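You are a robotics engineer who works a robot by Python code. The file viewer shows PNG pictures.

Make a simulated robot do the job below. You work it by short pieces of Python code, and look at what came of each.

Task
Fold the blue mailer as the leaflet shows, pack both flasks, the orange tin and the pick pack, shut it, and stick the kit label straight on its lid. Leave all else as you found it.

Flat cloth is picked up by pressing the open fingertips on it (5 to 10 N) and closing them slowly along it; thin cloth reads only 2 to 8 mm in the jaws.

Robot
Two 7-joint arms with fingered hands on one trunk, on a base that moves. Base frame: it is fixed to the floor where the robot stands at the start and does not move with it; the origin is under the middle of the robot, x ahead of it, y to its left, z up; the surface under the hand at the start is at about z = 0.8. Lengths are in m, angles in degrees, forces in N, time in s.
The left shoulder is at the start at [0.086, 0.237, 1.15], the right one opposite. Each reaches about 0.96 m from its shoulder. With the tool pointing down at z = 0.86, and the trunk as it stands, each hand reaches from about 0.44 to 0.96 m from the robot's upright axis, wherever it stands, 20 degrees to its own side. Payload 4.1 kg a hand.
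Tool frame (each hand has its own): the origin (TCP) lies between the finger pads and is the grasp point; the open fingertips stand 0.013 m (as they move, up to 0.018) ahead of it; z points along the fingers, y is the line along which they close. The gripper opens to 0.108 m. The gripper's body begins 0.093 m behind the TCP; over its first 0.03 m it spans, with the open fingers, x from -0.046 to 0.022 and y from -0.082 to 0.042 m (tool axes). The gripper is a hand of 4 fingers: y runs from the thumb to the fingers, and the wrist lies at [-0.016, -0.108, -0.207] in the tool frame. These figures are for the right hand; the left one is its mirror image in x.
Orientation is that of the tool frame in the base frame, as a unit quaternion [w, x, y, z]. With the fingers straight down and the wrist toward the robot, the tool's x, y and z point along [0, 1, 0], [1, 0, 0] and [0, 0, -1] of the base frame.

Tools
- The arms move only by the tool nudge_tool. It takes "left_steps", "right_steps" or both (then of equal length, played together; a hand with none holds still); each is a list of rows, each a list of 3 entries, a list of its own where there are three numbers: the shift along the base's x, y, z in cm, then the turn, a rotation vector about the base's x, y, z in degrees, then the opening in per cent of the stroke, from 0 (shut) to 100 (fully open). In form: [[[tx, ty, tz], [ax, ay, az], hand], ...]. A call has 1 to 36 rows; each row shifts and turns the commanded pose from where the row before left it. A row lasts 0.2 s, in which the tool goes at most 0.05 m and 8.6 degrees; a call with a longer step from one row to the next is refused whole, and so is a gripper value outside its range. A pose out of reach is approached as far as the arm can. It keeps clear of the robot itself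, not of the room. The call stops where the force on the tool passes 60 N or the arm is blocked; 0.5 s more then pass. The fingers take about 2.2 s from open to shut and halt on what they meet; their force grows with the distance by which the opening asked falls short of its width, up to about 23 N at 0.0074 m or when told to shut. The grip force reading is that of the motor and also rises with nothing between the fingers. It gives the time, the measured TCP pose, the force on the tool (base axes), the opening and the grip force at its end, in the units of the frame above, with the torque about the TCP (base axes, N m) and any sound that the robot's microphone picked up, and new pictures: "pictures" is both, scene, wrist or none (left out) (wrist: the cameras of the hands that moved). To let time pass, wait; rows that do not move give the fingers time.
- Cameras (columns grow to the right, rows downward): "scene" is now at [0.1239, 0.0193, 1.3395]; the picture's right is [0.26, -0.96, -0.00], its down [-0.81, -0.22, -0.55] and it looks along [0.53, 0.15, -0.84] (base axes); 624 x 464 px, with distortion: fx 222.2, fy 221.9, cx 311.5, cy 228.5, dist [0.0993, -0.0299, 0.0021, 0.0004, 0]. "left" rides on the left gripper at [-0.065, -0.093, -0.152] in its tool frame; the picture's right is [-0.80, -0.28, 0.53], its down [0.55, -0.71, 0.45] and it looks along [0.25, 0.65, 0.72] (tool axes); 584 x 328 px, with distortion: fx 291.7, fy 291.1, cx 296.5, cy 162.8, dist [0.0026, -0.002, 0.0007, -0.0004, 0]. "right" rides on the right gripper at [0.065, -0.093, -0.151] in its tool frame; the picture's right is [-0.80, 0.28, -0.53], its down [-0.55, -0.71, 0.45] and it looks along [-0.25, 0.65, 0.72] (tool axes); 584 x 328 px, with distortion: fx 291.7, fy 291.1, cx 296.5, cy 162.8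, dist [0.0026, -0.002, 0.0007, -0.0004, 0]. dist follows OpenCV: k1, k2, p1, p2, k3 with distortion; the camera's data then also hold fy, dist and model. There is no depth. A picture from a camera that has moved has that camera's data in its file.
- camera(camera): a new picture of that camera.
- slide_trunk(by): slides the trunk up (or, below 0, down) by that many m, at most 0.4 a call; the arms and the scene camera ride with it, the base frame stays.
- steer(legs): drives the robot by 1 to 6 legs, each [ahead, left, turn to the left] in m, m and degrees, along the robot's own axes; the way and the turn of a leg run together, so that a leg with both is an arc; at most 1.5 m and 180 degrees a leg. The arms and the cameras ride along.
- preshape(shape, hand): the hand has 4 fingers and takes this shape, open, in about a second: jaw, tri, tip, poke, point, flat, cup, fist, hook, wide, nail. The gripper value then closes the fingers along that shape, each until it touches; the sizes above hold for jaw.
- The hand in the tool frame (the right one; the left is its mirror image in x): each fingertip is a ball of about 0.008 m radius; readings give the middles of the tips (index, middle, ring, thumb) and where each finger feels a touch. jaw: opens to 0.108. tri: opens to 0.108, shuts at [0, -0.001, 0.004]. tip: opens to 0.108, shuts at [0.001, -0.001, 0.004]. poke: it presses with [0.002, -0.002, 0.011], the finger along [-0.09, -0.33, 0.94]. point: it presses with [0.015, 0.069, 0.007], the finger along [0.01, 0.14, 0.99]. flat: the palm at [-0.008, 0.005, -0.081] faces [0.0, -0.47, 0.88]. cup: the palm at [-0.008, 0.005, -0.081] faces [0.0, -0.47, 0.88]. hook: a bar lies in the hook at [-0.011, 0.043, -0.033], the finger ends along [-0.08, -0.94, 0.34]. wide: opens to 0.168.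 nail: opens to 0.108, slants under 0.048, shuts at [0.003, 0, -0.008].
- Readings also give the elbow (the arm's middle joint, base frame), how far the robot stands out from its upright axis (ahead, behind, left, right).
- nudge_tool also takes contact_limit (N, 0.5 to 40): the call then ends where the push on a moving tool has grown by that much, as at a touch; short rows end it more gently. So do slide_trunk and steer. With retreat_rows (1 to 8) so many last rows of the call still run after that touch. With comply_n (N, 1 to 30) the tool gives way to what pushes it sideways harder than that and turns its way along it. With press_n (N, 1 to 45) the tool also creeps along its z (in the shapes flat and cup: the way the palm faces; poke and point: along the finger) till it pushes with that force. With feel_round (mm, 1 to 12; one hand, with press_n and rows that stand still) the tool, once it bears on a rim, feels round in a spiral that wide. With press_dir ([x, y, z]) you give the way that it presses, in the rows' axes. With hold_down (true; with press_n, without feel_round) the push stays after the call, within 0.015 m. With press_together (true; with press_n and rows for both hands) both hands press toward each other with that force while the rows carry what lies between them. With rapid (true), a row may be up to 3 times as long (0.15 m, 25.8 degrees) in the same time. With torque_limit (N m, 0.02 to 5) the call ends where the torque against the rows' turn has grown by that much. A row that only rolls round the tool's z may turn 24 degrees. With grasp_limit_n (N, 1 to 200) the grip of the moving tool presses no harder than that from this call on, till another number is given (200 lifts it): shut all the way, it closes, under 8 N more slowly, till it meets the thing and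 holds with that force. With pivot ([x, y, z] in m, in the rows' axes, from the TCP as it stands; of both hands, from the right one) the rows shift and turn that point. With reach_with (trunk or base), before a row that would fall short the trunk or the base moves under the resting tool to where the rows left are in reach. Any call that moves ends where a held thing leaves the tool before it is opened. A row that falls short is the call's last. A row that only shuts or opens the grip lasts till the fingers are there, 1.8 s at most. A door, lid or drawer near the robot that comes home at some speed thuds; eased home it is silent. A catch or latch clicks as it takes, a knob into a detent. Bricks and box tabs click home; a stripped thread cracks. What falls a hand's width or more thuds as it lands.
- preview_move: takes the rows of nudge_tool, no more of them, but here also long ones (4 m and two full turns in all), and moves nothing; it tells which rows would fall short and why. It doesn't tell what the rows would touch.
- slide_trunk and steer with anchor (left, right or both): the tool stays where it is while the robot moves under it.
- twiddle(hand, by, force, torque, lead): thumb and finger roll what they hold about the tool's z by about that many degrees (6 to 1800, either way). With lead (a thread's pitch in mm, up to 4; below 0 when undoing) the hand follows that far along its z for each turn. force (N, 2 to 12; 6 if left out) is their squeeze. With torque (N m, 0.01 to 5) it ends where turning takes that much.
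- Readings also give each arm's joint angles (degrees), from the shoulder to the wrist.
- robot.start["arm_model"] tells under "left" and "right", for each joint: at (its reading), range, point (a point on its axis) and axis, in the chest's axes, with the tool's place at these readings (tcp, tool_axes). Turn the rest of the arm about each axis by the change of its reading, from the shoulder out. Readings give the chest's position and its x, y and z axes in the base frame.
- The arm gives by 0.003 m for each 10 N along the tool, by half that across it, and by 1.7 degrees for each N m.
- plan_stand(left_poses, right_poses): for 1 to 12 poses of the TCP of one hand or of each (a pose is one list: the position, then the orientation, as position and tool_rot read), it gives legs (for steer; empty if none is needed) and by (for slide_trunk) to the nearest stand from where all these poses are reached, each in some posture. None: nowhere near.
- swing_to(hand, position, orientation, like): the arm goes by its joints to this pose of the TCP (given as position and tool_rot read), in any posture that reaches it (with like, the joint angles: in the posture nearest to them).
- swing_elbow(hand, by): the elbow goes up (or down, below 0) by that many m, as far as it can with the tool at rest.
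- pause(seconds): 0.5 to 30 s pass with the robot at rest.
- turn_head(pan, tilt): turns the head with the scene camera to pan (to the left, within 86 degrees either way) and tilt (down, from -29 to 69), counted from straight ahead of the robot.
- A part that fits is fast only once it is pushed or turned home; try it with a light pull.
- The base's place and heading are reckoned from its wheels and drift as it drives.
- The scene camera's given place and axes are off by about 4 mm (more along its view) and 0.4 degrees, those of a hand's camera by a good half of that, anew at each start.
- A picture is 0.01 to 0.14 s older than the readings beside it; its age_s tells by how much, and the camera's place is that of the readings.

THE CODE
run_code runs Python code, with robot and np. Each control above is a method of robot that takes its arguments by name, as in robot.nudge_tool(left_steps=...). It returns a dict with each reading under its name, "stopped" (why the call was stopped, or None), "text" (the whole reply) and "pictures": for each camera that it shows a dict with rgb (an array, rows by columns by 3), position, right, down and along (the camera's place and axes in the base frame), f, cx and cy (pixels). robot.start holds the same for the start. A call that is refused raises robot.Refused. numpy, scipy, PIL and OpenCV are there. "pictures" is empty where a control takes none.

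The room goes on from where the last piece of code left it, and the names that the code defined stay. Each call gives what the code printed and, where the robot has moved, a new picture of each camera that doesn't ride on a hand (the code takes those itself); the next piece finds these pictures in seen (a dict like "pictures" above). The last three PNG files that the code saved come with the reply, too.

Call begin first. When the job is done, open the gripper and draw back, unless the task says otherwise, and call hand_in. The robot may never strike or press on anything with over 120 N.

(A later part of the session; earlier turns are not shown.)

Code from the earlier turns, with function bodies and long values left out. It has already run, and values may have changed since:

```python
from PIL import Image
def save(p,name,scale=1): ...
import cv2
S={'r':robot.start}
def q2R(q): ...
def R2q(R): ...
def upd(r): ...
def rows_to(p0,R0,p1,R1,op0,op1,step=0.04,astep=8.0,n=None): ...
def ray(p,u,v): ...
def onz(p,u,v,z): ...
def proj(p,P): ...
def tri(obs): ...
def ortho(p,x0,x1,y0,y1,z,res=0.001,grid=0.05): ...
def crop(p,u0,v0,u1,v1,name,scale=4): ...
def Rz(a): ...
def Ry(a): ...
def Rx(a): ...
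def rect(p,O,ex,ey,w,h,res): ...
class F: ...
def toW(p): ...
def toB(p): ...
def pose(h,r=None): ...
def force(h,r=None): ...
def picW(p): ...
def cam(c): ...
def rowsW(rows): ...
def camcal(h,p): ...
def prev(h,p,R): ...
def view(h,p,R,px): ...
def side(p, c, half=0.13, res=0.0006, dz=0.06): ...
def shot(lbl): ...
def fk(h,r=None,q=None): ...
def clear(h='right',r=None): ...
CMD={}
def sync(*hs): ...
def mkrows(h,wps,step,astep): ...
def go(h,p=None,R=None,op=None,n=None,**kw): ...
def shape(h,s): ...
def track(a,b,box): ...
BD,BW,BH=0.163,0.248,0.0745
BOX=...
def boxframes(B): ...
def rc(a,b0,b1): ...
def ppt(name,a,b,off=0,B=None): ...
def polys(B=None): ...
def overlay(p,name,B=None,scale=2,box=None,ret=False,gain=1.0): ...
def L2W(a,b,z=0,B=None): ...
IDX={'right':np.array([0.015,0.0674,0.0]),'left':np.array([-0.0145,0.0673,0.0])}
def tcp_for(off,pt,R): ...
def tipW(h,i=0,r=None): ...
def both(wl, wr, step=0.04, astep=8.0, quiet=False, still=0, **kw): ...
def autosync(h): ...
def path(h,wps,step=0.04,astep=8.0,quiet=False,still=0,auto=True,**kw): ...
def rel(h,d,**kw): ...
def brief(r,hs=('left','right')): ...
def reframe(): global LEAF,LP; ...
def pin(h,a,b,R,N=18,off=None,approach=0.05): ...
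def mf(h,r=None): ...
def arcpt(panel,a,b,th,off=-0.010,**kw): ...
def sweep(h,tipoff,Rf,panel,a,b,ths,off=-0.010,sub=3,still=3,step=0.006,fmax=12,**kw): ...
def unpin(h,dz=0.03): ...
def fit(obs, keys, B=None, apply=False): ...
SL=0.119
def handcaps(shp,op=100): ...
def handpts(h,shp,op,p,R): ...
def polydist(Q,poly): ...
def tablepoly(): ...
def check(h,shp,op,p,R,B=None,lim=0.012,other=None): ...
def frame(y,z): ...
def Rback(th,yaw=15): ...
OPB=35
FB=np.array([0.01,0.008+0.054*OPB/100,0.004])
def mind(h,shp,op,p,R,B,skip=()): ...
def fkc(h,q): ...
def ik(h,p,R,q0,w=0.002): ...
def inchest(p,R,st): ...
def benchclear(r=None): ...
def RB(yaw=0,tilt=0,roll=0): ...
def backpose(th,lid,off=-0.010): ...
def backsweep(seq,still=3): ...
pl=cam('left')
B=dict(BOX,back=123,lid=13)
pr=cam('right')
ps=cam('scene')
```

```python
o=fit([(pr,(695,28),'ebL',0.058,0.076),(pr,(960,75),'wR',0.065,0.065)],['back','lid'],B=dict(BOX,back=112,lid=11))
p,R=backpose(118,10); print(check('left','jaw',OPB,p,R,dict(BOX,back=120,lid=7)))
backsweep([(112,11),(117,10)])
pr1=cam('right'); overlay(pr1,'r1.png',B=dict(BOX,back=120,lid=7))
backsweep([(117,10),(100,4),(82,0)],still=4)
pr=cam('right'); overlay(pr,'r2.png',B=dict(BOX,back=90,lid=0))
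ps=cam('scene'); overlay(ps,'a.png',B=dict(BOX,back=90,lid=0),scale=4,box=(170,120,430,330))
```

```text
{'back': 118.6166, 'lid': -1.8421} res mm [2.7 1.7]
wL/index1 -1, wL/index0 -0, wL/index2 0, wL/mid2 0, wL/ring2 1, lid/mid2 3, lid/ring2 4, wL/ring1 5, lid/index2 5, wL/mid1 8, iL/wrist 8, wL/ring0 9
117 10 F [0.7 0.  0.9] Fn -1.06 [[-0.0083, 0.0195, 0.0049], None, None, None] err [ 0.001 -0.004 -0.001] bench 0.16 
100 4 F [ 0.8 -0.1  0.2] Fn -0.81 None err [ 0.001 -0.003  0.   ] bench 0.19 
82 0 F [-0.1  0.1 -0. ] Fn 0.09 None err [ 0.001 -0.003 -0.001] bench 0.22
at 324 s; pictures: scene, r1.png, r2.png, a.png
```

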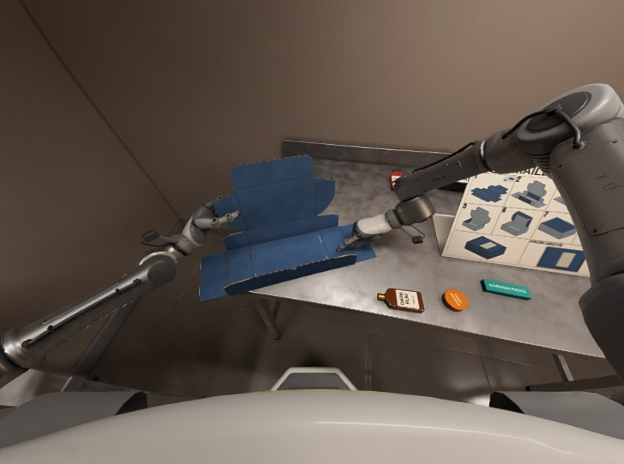

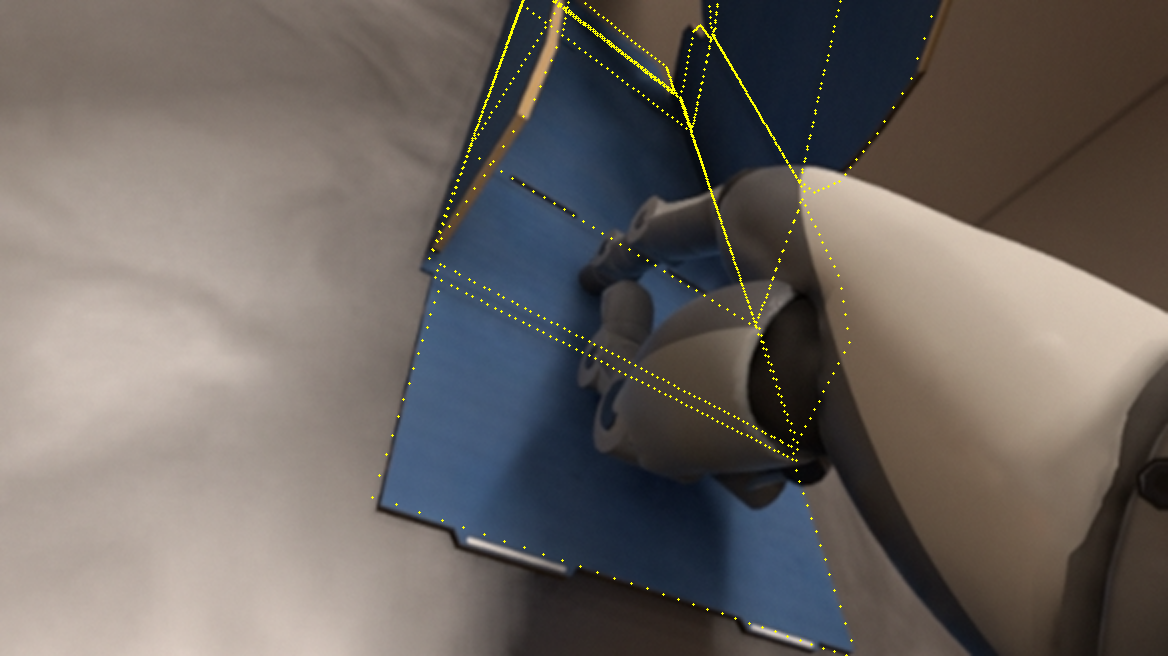

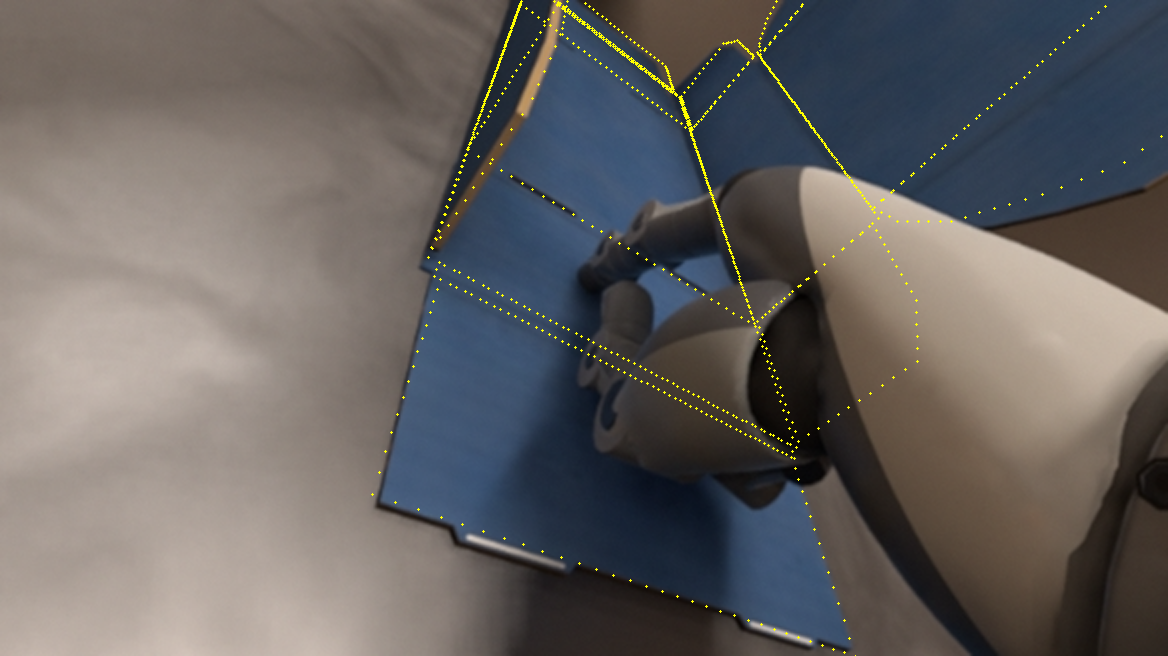

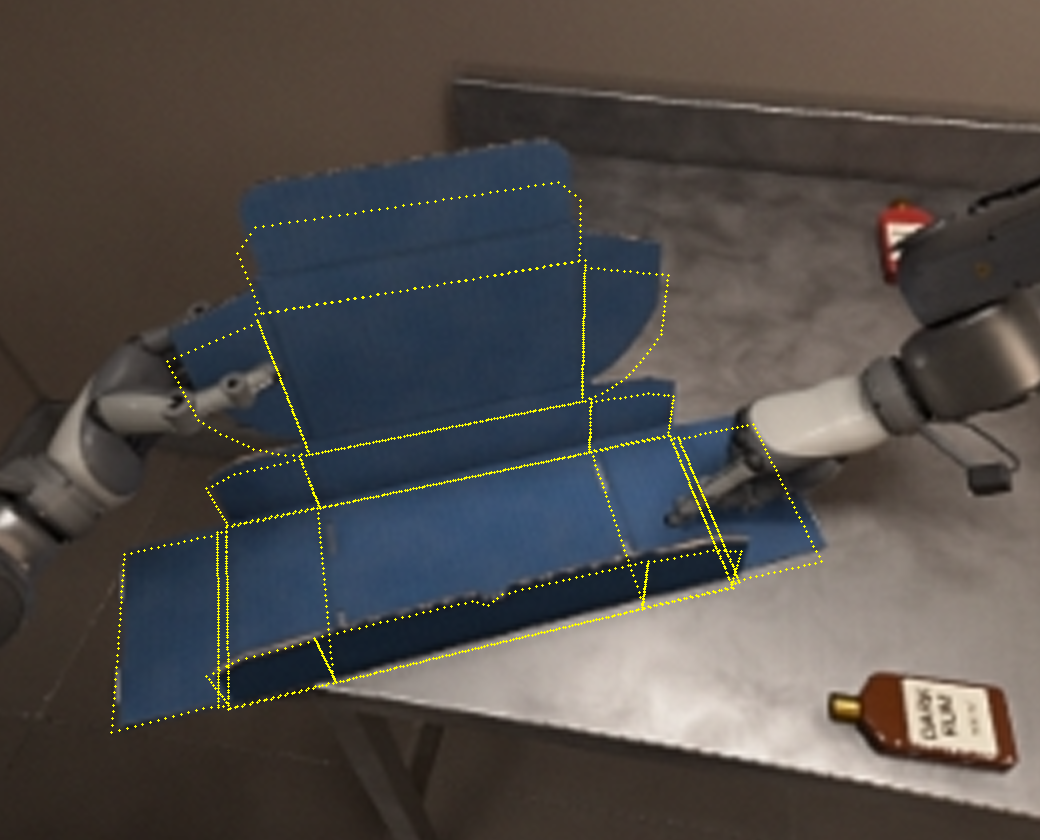

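```python
BOX.update(back=88,lid=-3,front=90)
out=Rz(BOX['phi']).apply([0,1,0])
go('left',backpose(87,0,-0.02)[0],quiet=True,auto=False)
rel('left',out*0.09,step=0.02,quiet=True)
shape('left','point')
go('left',L2W(0.06,0.30,0.17),RB(-80,-25),quiet=True,still=2)
pl=cam('left'); overlay(pl,'r1.png',gain=1.3)
unpin('right',0.10)
RP=RB(55); print(check('right','point',100,tcp_for(IDX['right'],L2W(0.005,-0.02,0.009),RP),RP))
r=pin('right',0.005,-0.02,RP,N=20,approach=0.11)
pr=cam('right'); overlay(pr,'r2.png',gain=1.3)
ps=cam('scene'); overlay(ps,'a.png',scale=4,box=(170,120,430,330),gain=1.3)
```

```text
base/index2 -1, table/index2 1
t=338.2 stopped=None
 right p=[ 0.5134 -0.0129  0.8039] rv=[ 1.1 -1.5 69.3] F=[-1.4 -4.9 15. ] T=[ 1.16 -0.13  0.08] op=0.0001 gf=0.0 leaf=0.29
  right_mean force: [-0.81 -3.94 11.44]
  right_still pressing with: 20
  right_touch: [[0.0175, 0.0735, 0.0041], None, None, None]
at 338 s; pictures: scene, r1.png, r2.png, a.png
```

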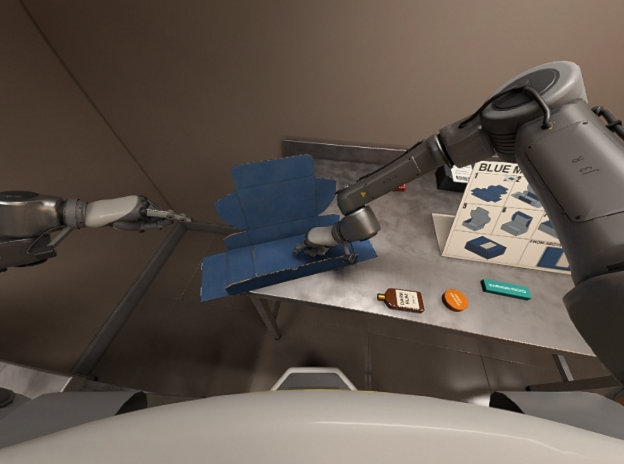

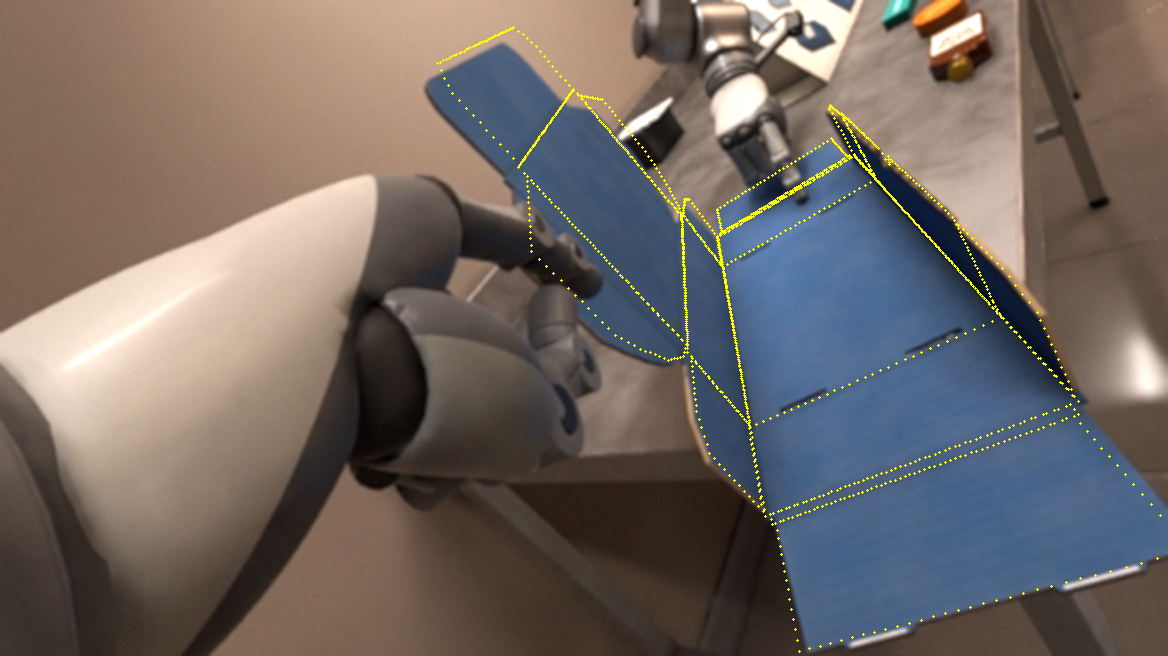

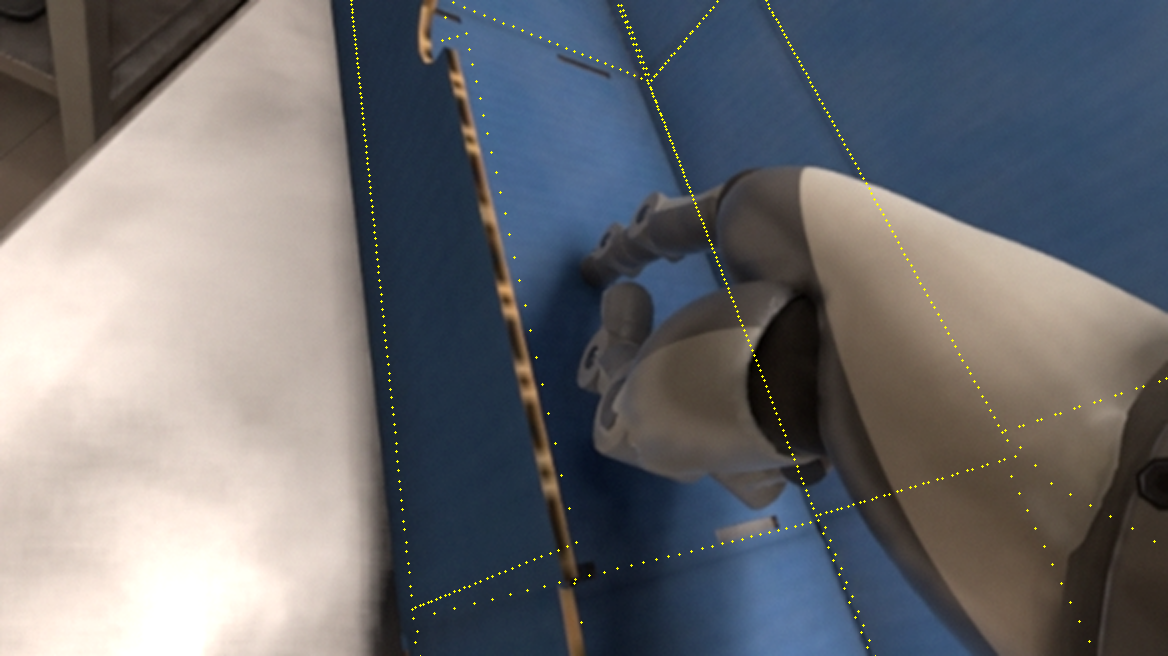

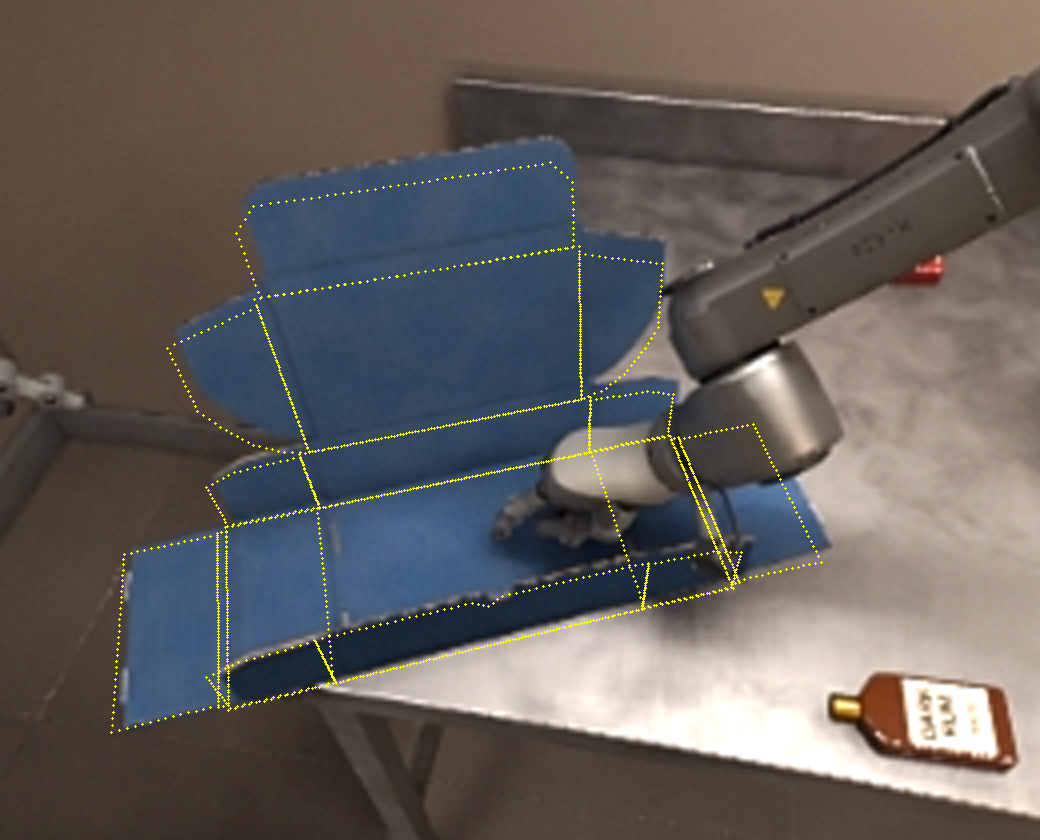

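```python
BOX.update(back=87,lid=-5)
fit([(pr,(777,521),'base',-SL,0.058),(pr,(718,538),'base',-SL,0.025),(pr,(610,76),'base',SL,0.058),(pr,(559,57),'base',SL,0.025),(pr,(460,19),'base',SL,-0.025),(pr,(594,569),'base',-SL,-0.025)],['x','y','phi'])
fit([(pl,(780,414),'base',SL,0.058),(pl,(826,392),'base',SL,0.025),(pl,(906,352),'base',SL,-0.025),(pl,(961,330),'base',SL,-0.058),(pl,(808,650),'iL',0.076,0.073)],['x','y','phi'])
BOX.update(x=0.5135,y=0.0715,phi=14.1)
def earplan(h,panel,y0,y1,t0,t1,a=0.04,b=0.062,B=None,other=None,ths=(-10,0,30,60,90,110,124)):
    Rf=lambda t:RB(np.interp(t,[0,120],[y0,y1]),np.interp(t,[0,120],[t0,t1]))
    for t in ths:
        B2=dict(B or BOX); B2[panel]=t; R=Rf(t); p=tcp_for(IDX[h],ppt(panel,a,b,-0.010,B2),R); B2[panel]=max(t,0)
        print(' ',panel,t,check(h,'point',100,p,R,B2,lim=0.008,other=other))
    return Rf
oth=('right','point',100,*pose('right'))
RfB=earplan('left','ebL',-100,-55,-15,-15,other=oth)
RfF=earplan('left','efL',-20,-60,-10,-10,B=dict(BOX,ebL=90),other=oth)
```

```text
{'x': 0.5104, 'y': 0.0708, 'phi': 15.1624} res mm [1.2 0.9 1.2 1.4 2.  1.3]
{'x': 0.5146, 'y': 0.0772, 'phi': 15.2563} res mm [2.7 2.  2.4 1.6 2. ]
  ebL -10 
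  ebL 0 ebL/index1 -2, ebL/index2 -1
  ebL 30 ebL/index2 -1, ebL/index1 -1
  ebL 60 ebL/index2 -1, ebL/index1 1
  ebL 90 ebL/index2 -1, ebL/index1 3
  ebL 110 ebL/index2 -1, ebL/index1 3
  ebL 124 ebL/index2 -1, ebL/index1 4
  efL -10 
  efL 0 efL/index2 -0, efL/index1 2
  efL 30 efL/index2 -1, efL/index1 2
  efL 60 efL/index2 -1, efL/index1 1
  efL 90 efL/index2 -1, efL/index1 1
  efL 110 efL/index2 -1, efL/index1 -0
  efL 124 efL/index2 -1, efL/index1 -1, efL/index0 8
at 338 s; pictures: none, as the robot has not moved
```

```python
BOX.update(x=0.512,y=0.073,phi=15.2)
RfF=earplan('left','efL',-70,-70,-12,-12,B=dict(BOX,ebL=90),other=oth)
def earpose(h,panel,Rf,t,a=0.04,b=0.062):
    R=Rf(t); return tcp_for(IDX[h],arcpt(panel,a,b,t),R),R
def outdir(panel,t):
    o,u,v,n=boxframes(dict(BOX,**{panel:t}))[panel]; return v
p,R=earpose('left','ebL',RfB,-12)
go('left',p+outdir('ebL',0)*0.05+[0,0,0.04],R,quiet=True)
go('left',p,R,quiet=True,step=0.02)
r=sweep('left',IDX['left'],RfB,'ebL',0.04,0.062,[-12,15,50,90,119],sub=5,step=0.008)
ps=cam('scene'); overlay(ps,'a.png',B=dict(BOX,ebL=119),scale=4,box=(170,120,430,330),gain=1.3)
r=sweep('left',IDX['left'],RfB,'ebL',0.04,0.062,[119,55],sub=8,step=0.008)
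pr=cam('right'); overlay(pr,'r2.png',B=dict(BOX,ebL=90),gain=1.3);pl=cam('left'); overlay(pl,'r1.png',B=dict(BOX,ebL=90),gain=1.3)
```

```text
efL -10 
  efL 0 efL/index2 -0, efL/index1 -0
  efL 30 efL/index2 -0, efL/index1 2
  efL 60 efL/index2 -1, efL/index1 2
  efL 90 efL/index2 -1, efL/index1 2
  efL 110 efL/index2 -1, efL/index1 1
  efL 124 efL/index2 -1, efL/index1 0
ebL -12: F=[ 0. -0. -0.] Fn=-0.05 Fv=-0.02 touch=None  
ebL 15: F=[ 0.8  0.4 -0. ] Fn=-0.88 Fv=-0.07 touch=[[-0.0224, 0.0676, -0.0175], None, None, None]  
ebL 50: F=[ 0.2  1.2 -0. ] Fn=-1.18 Fv=0.32 touch=[[-0.0202, 0.0744, 0.0066], None, None, None]  
ebL 90: F=[-0.   0.6 -0.2] Fn=-0.58 Fv=-0.15 touch=[[-0.0201, 0.0762, 0.0052], None, None, None]  
ebL 119: F=[0.  0.9 0. ] Fn=-0.59 Fv=-0.63 touch=[[-0.02, 0.0743, 0.0051], None, None, None]  
ebL 119: F=[-0.3  0.6 -0.1] Fn=-0.60 Fv=-0.20 touch=[[-0.0204, 0.0746, 0.0045], None, None, None]  
ebL 55: F=[ 0.2  0.  -0. ] Fn=-0.12 Fv=-0.18 touch=None
at 358 s; pictures: scene, a.png, r2.png, r1.png
```

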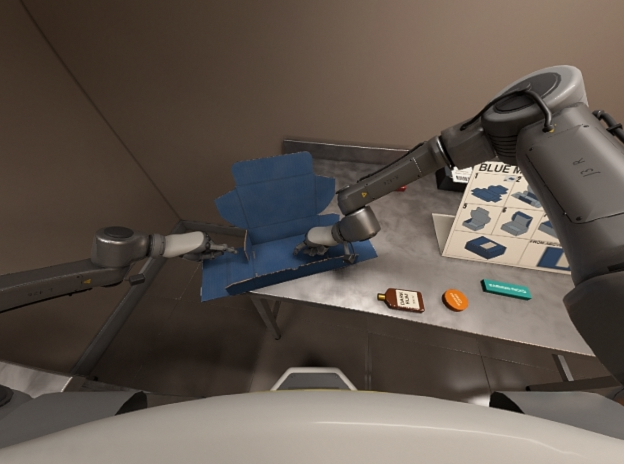

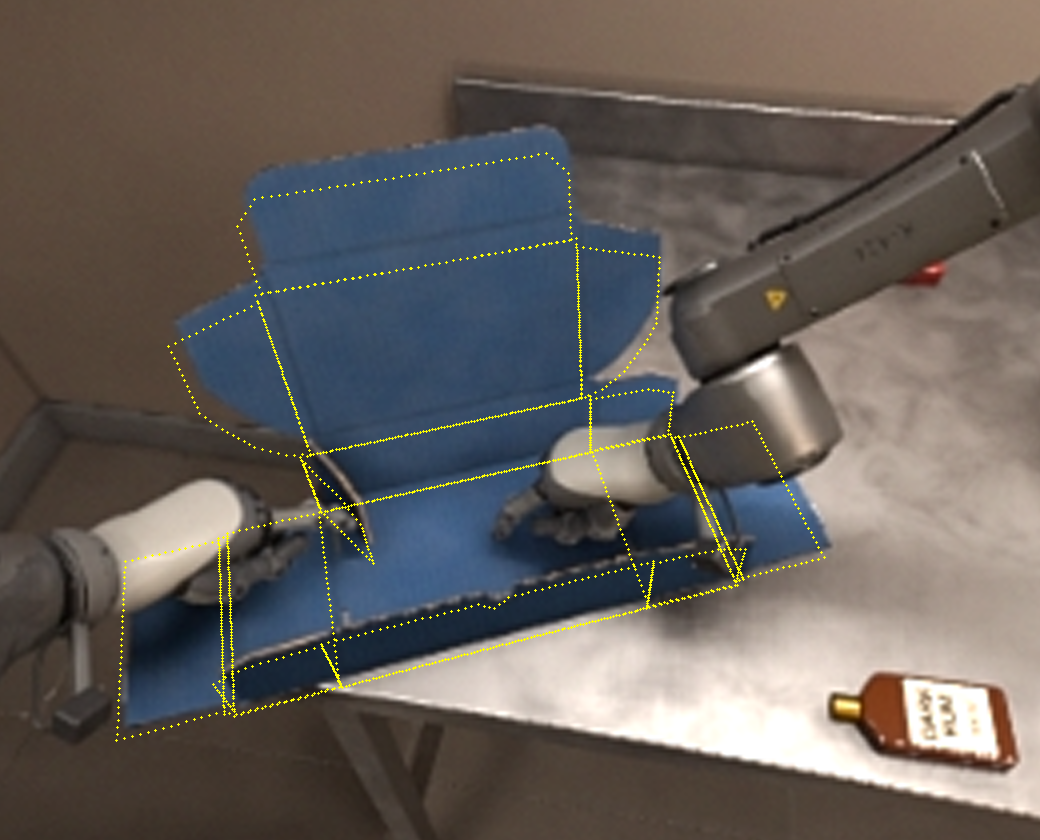

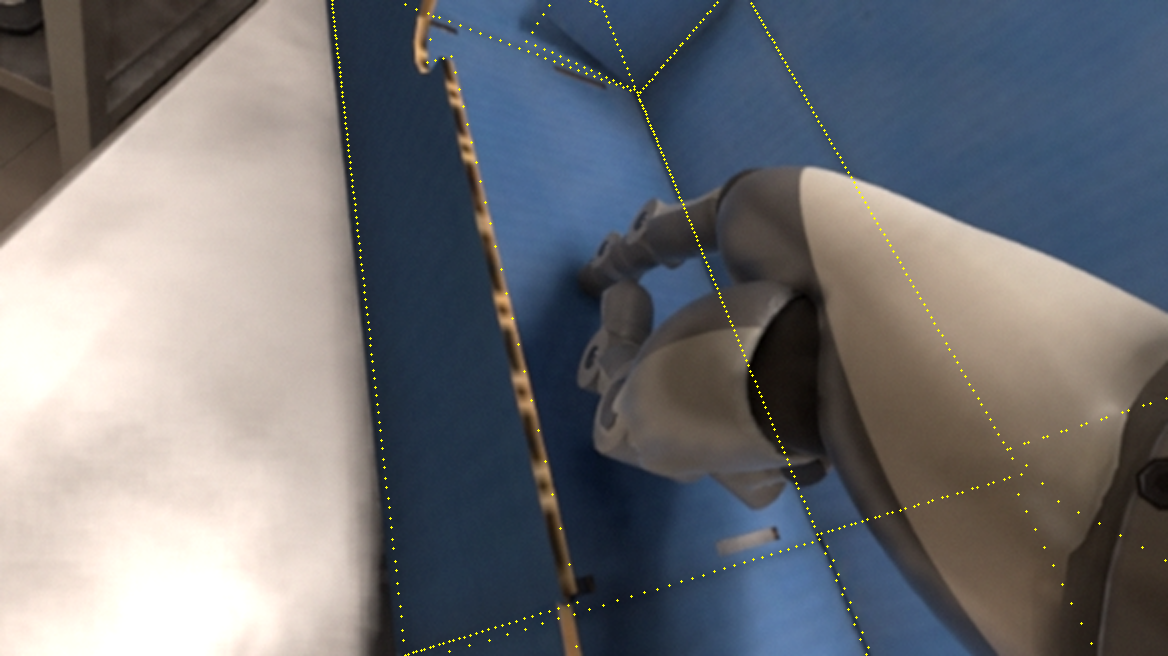

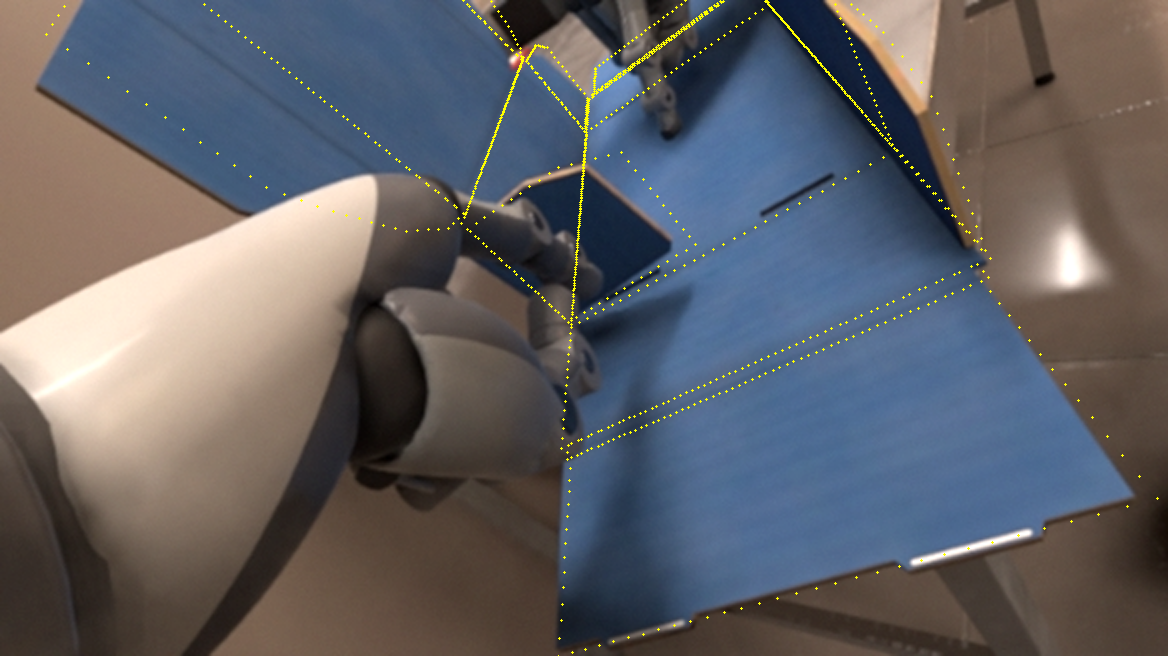

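```python
B=dict(BOX,ebL=85)
o=fit([(pl,(762,214),'base',SL,-0.025),(pl,(833,176),'base',SL,-0.058),(pl,(1133,494),'iL',-0.076,0.073),(pl,(560,649),'iL',0.076,0.073)],['x','y','phi'],B=B); B.update(o)
fit([(pl,(671,245),'ebL',0.002,0.076),(pl,(582,165),'ebL',0.058,0.076),(pl,(38,89),'wL',0.128,0.065),(pl,(250,213),'wL',0.065,0.065),(pl,(920,110),'efL',0.058,0.076)],['back','ebL','lid','front'],B=B)
fit([(pr,(777,532),'base',-SL,0.058),(pr,(718,549),'base',-SL,0.025),(pr,(606,85),'base',SL,0.058),(pr,(555,67),'base',SL,0.025),(pr,(456,30),'base',SL,-0.025),(pr,(594,583),'base',-SL,-0.025),(pr,(520,17),'ebL',0.002,0.076),(pr,(576,596),'front',-0.122,BH)],['x','y','phi','back','ebL','front'],B=B)
robot.pause(seconds=20)
pl2=cam('left'); Image.fromarray(cv2.resize(np.hstack([cv2.addWeighted(pl['rgb'],0.5,pl2['rgb'],0.5,0)]),None,fx=2,fy=2,interpolation=cv2.INTER_CUBIC)).save('r1.png')
```

```text
{'x': 0.5119, 'y': 0.0709, 'phi': 14.7566} res mm [0.5 0.5 1.5 1.5]
{'back': 77.7495, 'ebL': 78.5134, 'lid': 0.5464, 'front': 92.44} res mm [2.6 1.4 1.3 1.2 2.3]
{'x': 0.511, 'y': 0.0737, 'phi': 15.3141, 'back': 87.0535, 'ebL': 76.9099, 'front': 90.4165} res mm [0.8 0.9 0.8 1.2 2.  1.1 0.  0. ]
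at 378 s; pictures: scene, r1.png
```

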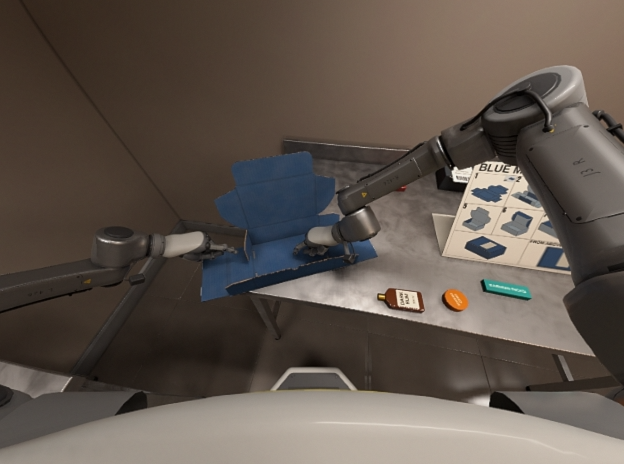

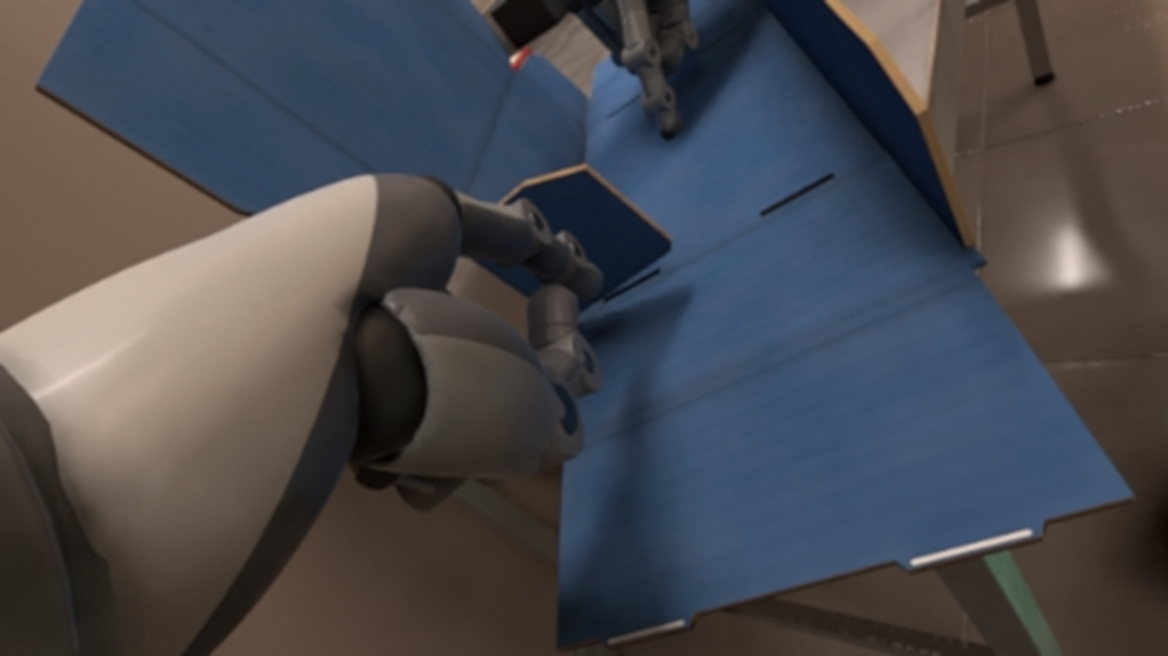

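```python
def W2L(p,B=None):
    B=B or BOX; return Rz(B['phi']).inv().apply(np.array(p)-[B['x'],B['y'],0.8])
def h2(u,v): return ((u+0.5)/2-0.5,(v+0.5)/2-0.5)
X,e=tri([(pl,*h2(671,245)),(pr,*h2(520,17))]); print(W2L(X),e)
rel('left',out*0.08+[0,0,0.02],quiet=True)
R=RB(-70,-50); 
go('left',L2W(0.14,0.30,0.07),R,quiet=True,still=2)
pl=cam('left'); print(W2L(pl['position'])); overlay(pl,'r1.png',B=dict(BOX,back=82,lid=-3,ebL=78),gain=1.3)
def sideview(p,yl,name,x0=-0.13,x1=0.19,z1=0.33,res=0.0004):
    O=L2W(x1,yl,z1); ex=-Rz(BOX['phi']).apply([1,0,0]); im=np.ascontiguousarray(rect(p,O,ex,np.array([0,0,-1.]),x1-x0,z1+0.02,res))
    for x in np.arange(-0.12,0.19,0.02):
        for z in np.arange(0,z1,0.02): cv2.circle(im,(int((x1-x)/res),int((z1-z)/res)),1 if abs(x)>1e-6 else 2,(255,255,0),-1)
    Image.fromarray(im).save(name)
sideview(pl,0.122,'r2.png')
```

```text
[0.0076 0.1315 0.0156] [0.0062, 0.0062]
[0.0191 0.4447 0.0967]
at 380 s; pictures: scene, r1.png, r2.png
```

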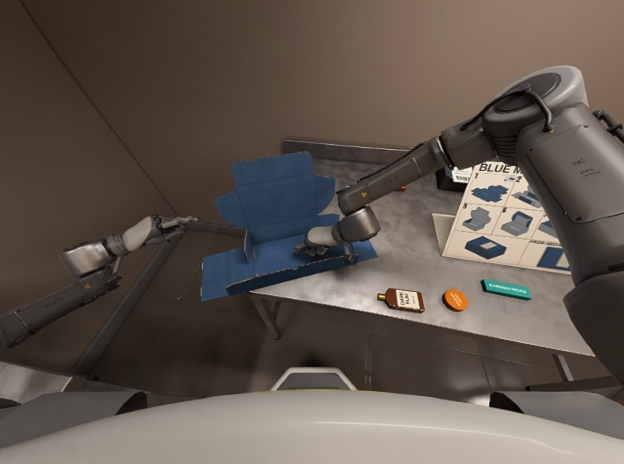

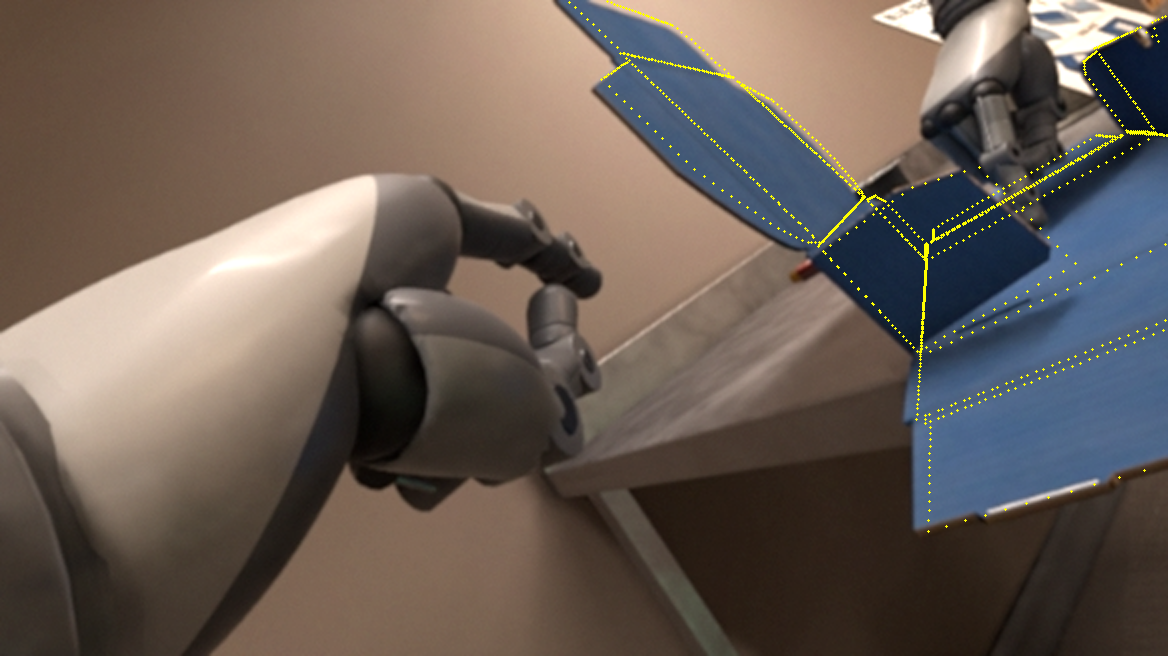

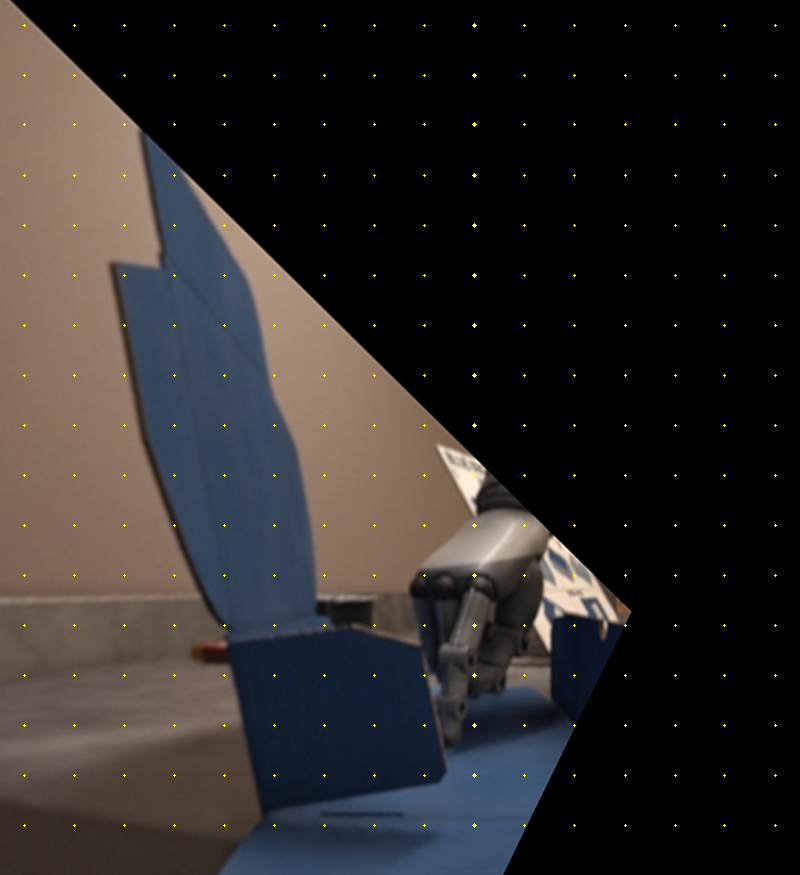

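```python
BOX.update(back=79,lid=0,ebL=78,x=0.5125,y=0.0725,phi=15.0)
RfB=lambda t:RB(-65,-15)
p,R=earpose('left','ebL',RfB,60,b=0.06)
go('left',L2W(0.05,0.29,0.09),R,quiet=True)
go('left',p,R,quiet=True,step=0.02)
r=sweep('left',IDX['left'],RfB,'ebL',0.04,0.060,[60,100,127],sub=5,step=0.008,still=4)
r=sweep('left',IDX['left'],RfB,'ebL',0.04,0.060,[127,60],sub=6,step=0.012,still=2)
BOX['ebL']=87
RfF=lambda t:RB(-70,-12)
p,R=earpose('left','efL',RfF,-14)
print(prev('left',p,R))
path('left',[(tcp_for(IDX['left'],L2W(0.0,0.235,0.05),R),R),(tcp_for(IDX['left'],L2W(-0.108,0.235,0.05),R),R),(p,R)],step=0.025)
pl=cam('left'); overlay(pl,'r1.png',gain=1.3)
```

```text
ebL 60: F=[ 0.  0. -0.] Fn=-0.04 Fv=-0.02 touch=None  
ebL 100: F=[-0.2  0.1  0.1] Fn=-0.21 Fv=0.13 touch=[[-0.0197, 0.0727, 0.0054], None, None, None]  
ebL 127: F=[-0.5  0.6  0.1] Fn=-0.74 Fv=-0.16 touch=[[-0.0129, 0.0733, 0.0066], None, None, None]  
ebL 127: F=[-0.7  0.6  0. ] Fn=-0.96 Fv=-0.04 touch=[[-0.0109, 0.0748, 0.0058], None, None, None]  
ebL 60: F=[-0.2  0.   0. ] Fn=0.00 Fv=0.16 touch=None  
every row is in reach
left fingertips at the last pose, as now bent (base frame): [[-0.024, 0.438, 0.841], [-0.093, 0.496, 0.886], [-0.09, 0.513, 0.891], [-0.059, 0.458, 0.863]]
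t=394.4 stopped=None
 left p=[0.3382 0.2797 0.8238] rv=[ -5.8 -10.6 -54.9] F=[-0.5  1.  -0.1] T=[ 0.01 -0.03 -0.02] op=0.0000 gf=0.0
  right_still pressing with: 20
  right_touch: [[0.0167, 0.0722, 0.0048], None, None, None]
at 394 s; pictures: scene, r1.png
```

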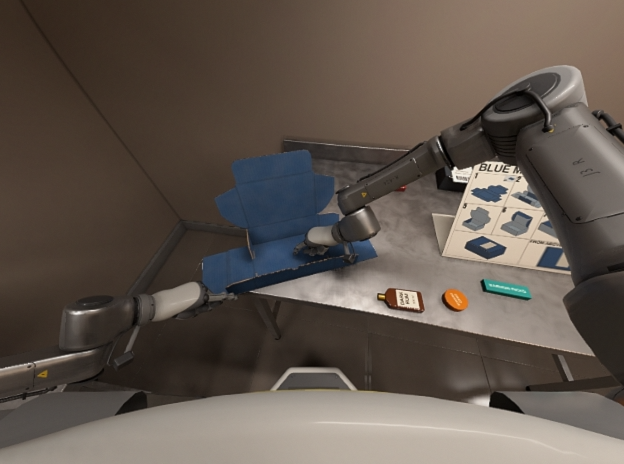

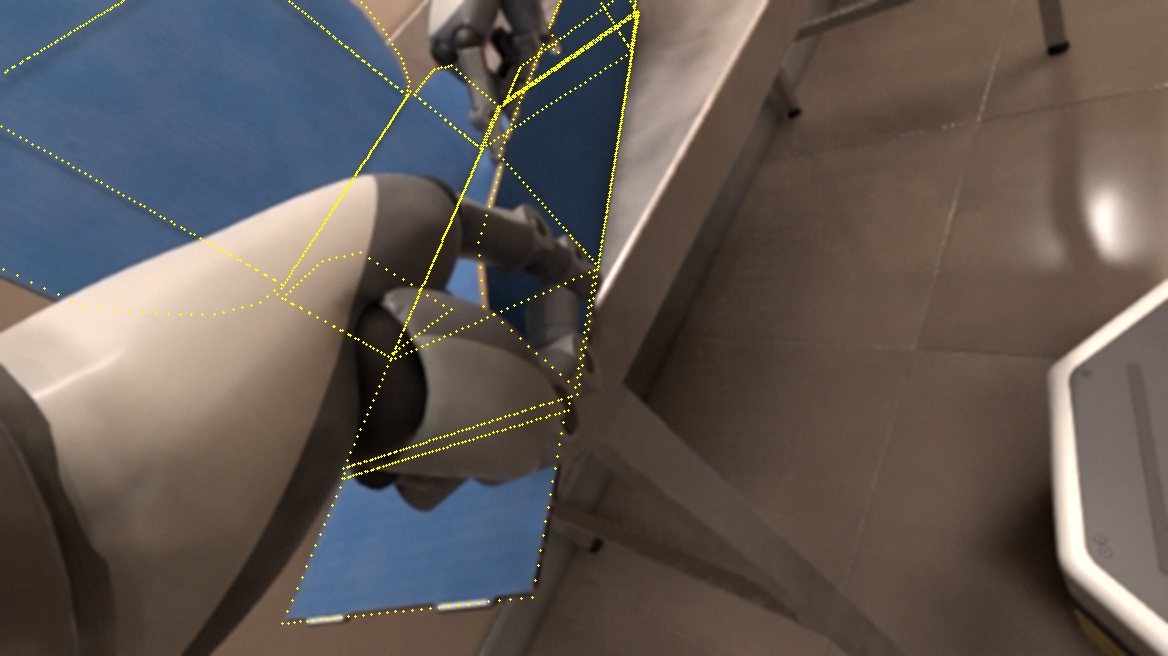

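```python
r=sweep('left',IDX['left'],RfF,'efL',0.036,0.060,[-14,15,50,90,125],sub=5,step=0.008,still=3)
r=sweep('left',IDX['left'],RfF,'efL',0.036,0.060,[125,60],sub=6,step=0.012,still=2)
BOX['efL']=88
go('left',tcp_for(IDX['left'],L2W(0.01,0.21,0.10),RB(-70,-12)),RB(-70,-12),quiet=True,still=2)
pl=cam('left'); overlay(pl,'r1.png',gain=1.3)
ps=cam('scene'); overlay(ps,'a.png',scale=4,box=(170,120,430,330),gain=1.3)
```

```text
efL -14: F=[ 0.1 -0.5  0.3] Fn=-0.15 Fv=-0.50 touch=None  
efL 15: F=[-0.1  0.  -0.1] Fn=-0.11 Fv=0.01 touch=[[-0.0099, 0.0724, 0.0022], None, None, None]  
efL 50: F=[-0.8  0.5 -0.6] Fn=-0.93 Fv=-0.02 touch=[[-0.0106, 0.0746, 0.0059], None, None, None]  
efL 90: F=[-0.4  0.4 -0.1] Fn=-0.52 Fv=-0.28 touch=[[-0.0202, 0.074, 0.0061], None, None, None]  
efL 125: F=[0.  0.7 0. ] Fn=-0.71 Fv=-0.25 touch=[[-0.0193, 0.073, 0.0058], None, None, None]  
efL 125: F=[0.1 0.6 0.4] Fn=-0.63 Fv=-0.17 touch=[[-0.0202, 0.0727, 0.0058], None, None, None]  
efL 60: F=[-0.3 -0.3 -0.4] Fn=0.01 Fv=-0.46 touch=None
at 407 s; pictures: scene, r1.png, a.png
```

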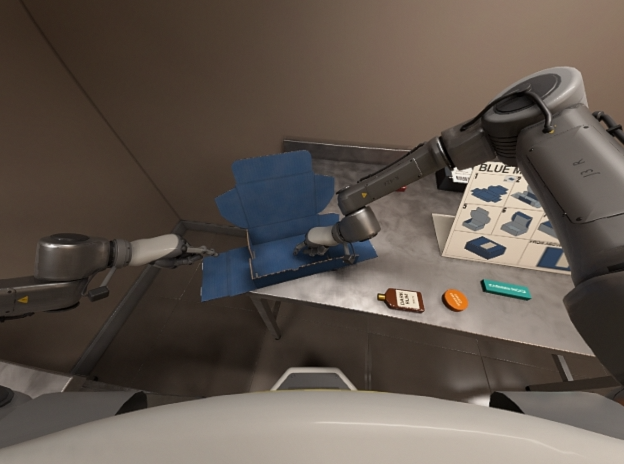

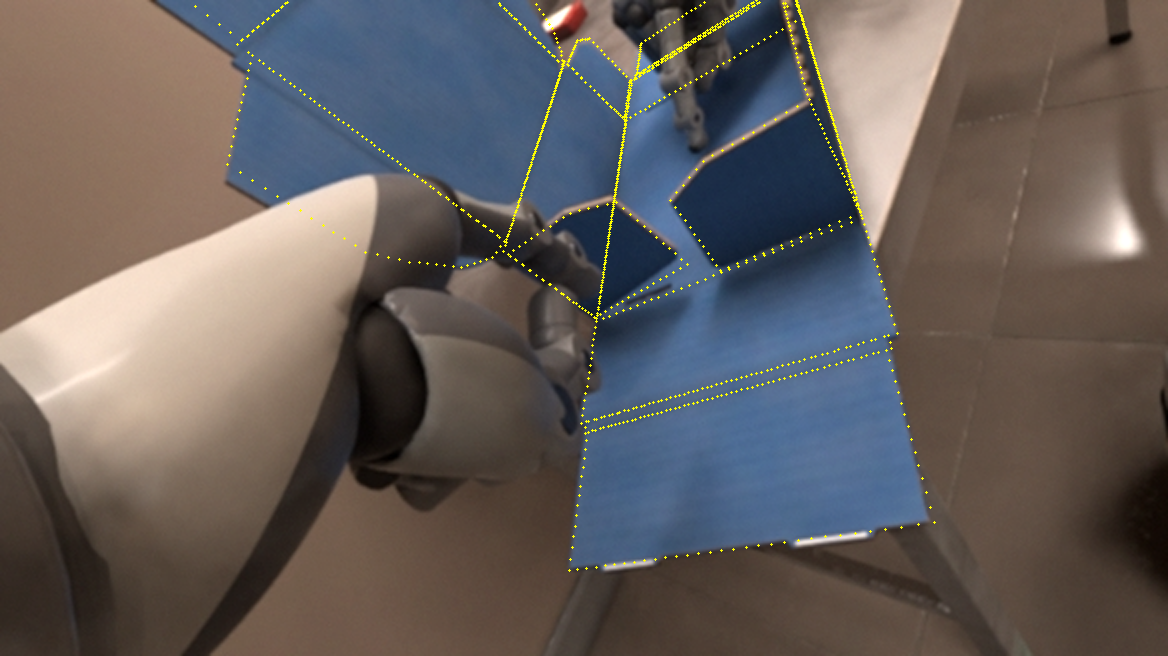

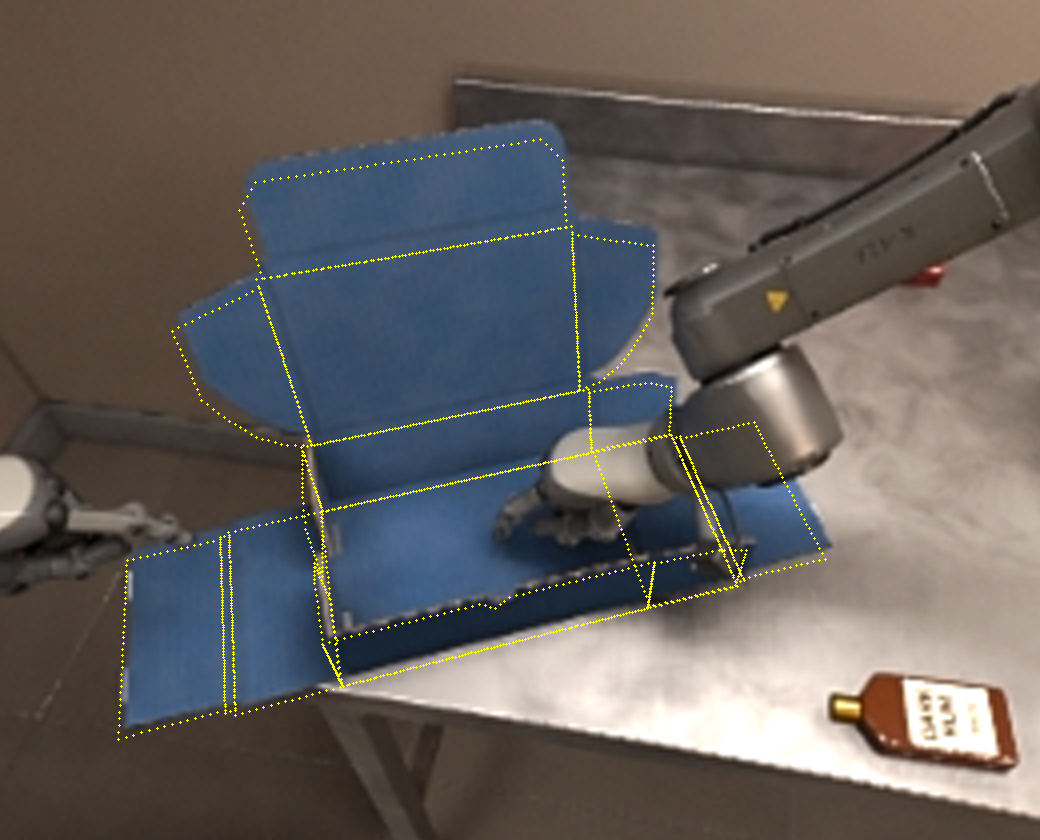

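```python
BOX.update(back=78)
unpin('right',0.11)
go('right',tcp_for(IDX['right'],L2W(-0.02,-0.24,0.14),RB(60,-12)),RB(60,-12),quiet=True)
RPL=RB(-55); pp=tcp_for(IDX['left'],L2W(0.01,-0.01,0.009),RPL); print(check('left','point',100,pp,RPL))
go('left',tcp_for(IDX['left'],L2W(0.0,0.2,0.13),RPL),RPL,quiet=True)
r=pin('left',0.01,-0.01,RPL,N=18,approach=0.12)
oth=('left','point',100,*pose('left'))
RfB=earplan('right','ebR',72,60,-12,-12,b=0.061,other=oth,ths=(-12,0,30,60,90,127))
RfF=earplan('right','efR',60,65,-12,-12,a=0.036,b=0.06,B=dict(BOX,ebR=88),other=oth,ths=(-14,0,30,60,90,125))
pr=cam('right'); overlay(pr,'r2.png',gain=1.3); print(clear(),S['r']['right_joint angles'])
```

```text
base/index2 -1, table/index2 1
t=417.9 stopped=None
 left p=[0.4839 0.1204 0.8062] rv=[ -1.   -1.4 -40. ] F=[-3.1  3.1 13.3] T=[-0.83 -0.65 -0.01] op=0.1039 gf=0.1
  left_mean force: [-2.58  2.91 11.16]
  left_still pressing with: 18
  left_touch: [[-0.0174, 0.0746, 0.004], None, None, None]
  ebR -12 ebR/index1 3, ebR/index2 8, ebR/index0 8
  ebR 0 ebR/index1 -8, ebR/index2 -5, ebR/index0 7
  ebR 30 ebR/index1 -4, ebR/index2 -2
  ebR 60 ebR/index1 -1, ebR/index2 -0
  ebR 90 ebR/index2 -0, ebR/index1 2
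  ebR 127 ebR/index2 -1, ebR/index1 4
  efR -14 
  efR 0 efR/index2 -1, efR/index1 0
  efR 30 efR/index2 -1, efR/index1 2
  efR 60 efR/index2 -1, efR/index1 2
  efR 90 efR/index2 -1, efR/index1 2
  efR 125 efR/index2 -0, efR/index1 0, efR/index0 7
0.1578459742632794 [102.5, 61.8, -137.0, 100.0, -152.8, -27.2, -124.0]
at 418 s; pictures: scene, r2.png
```

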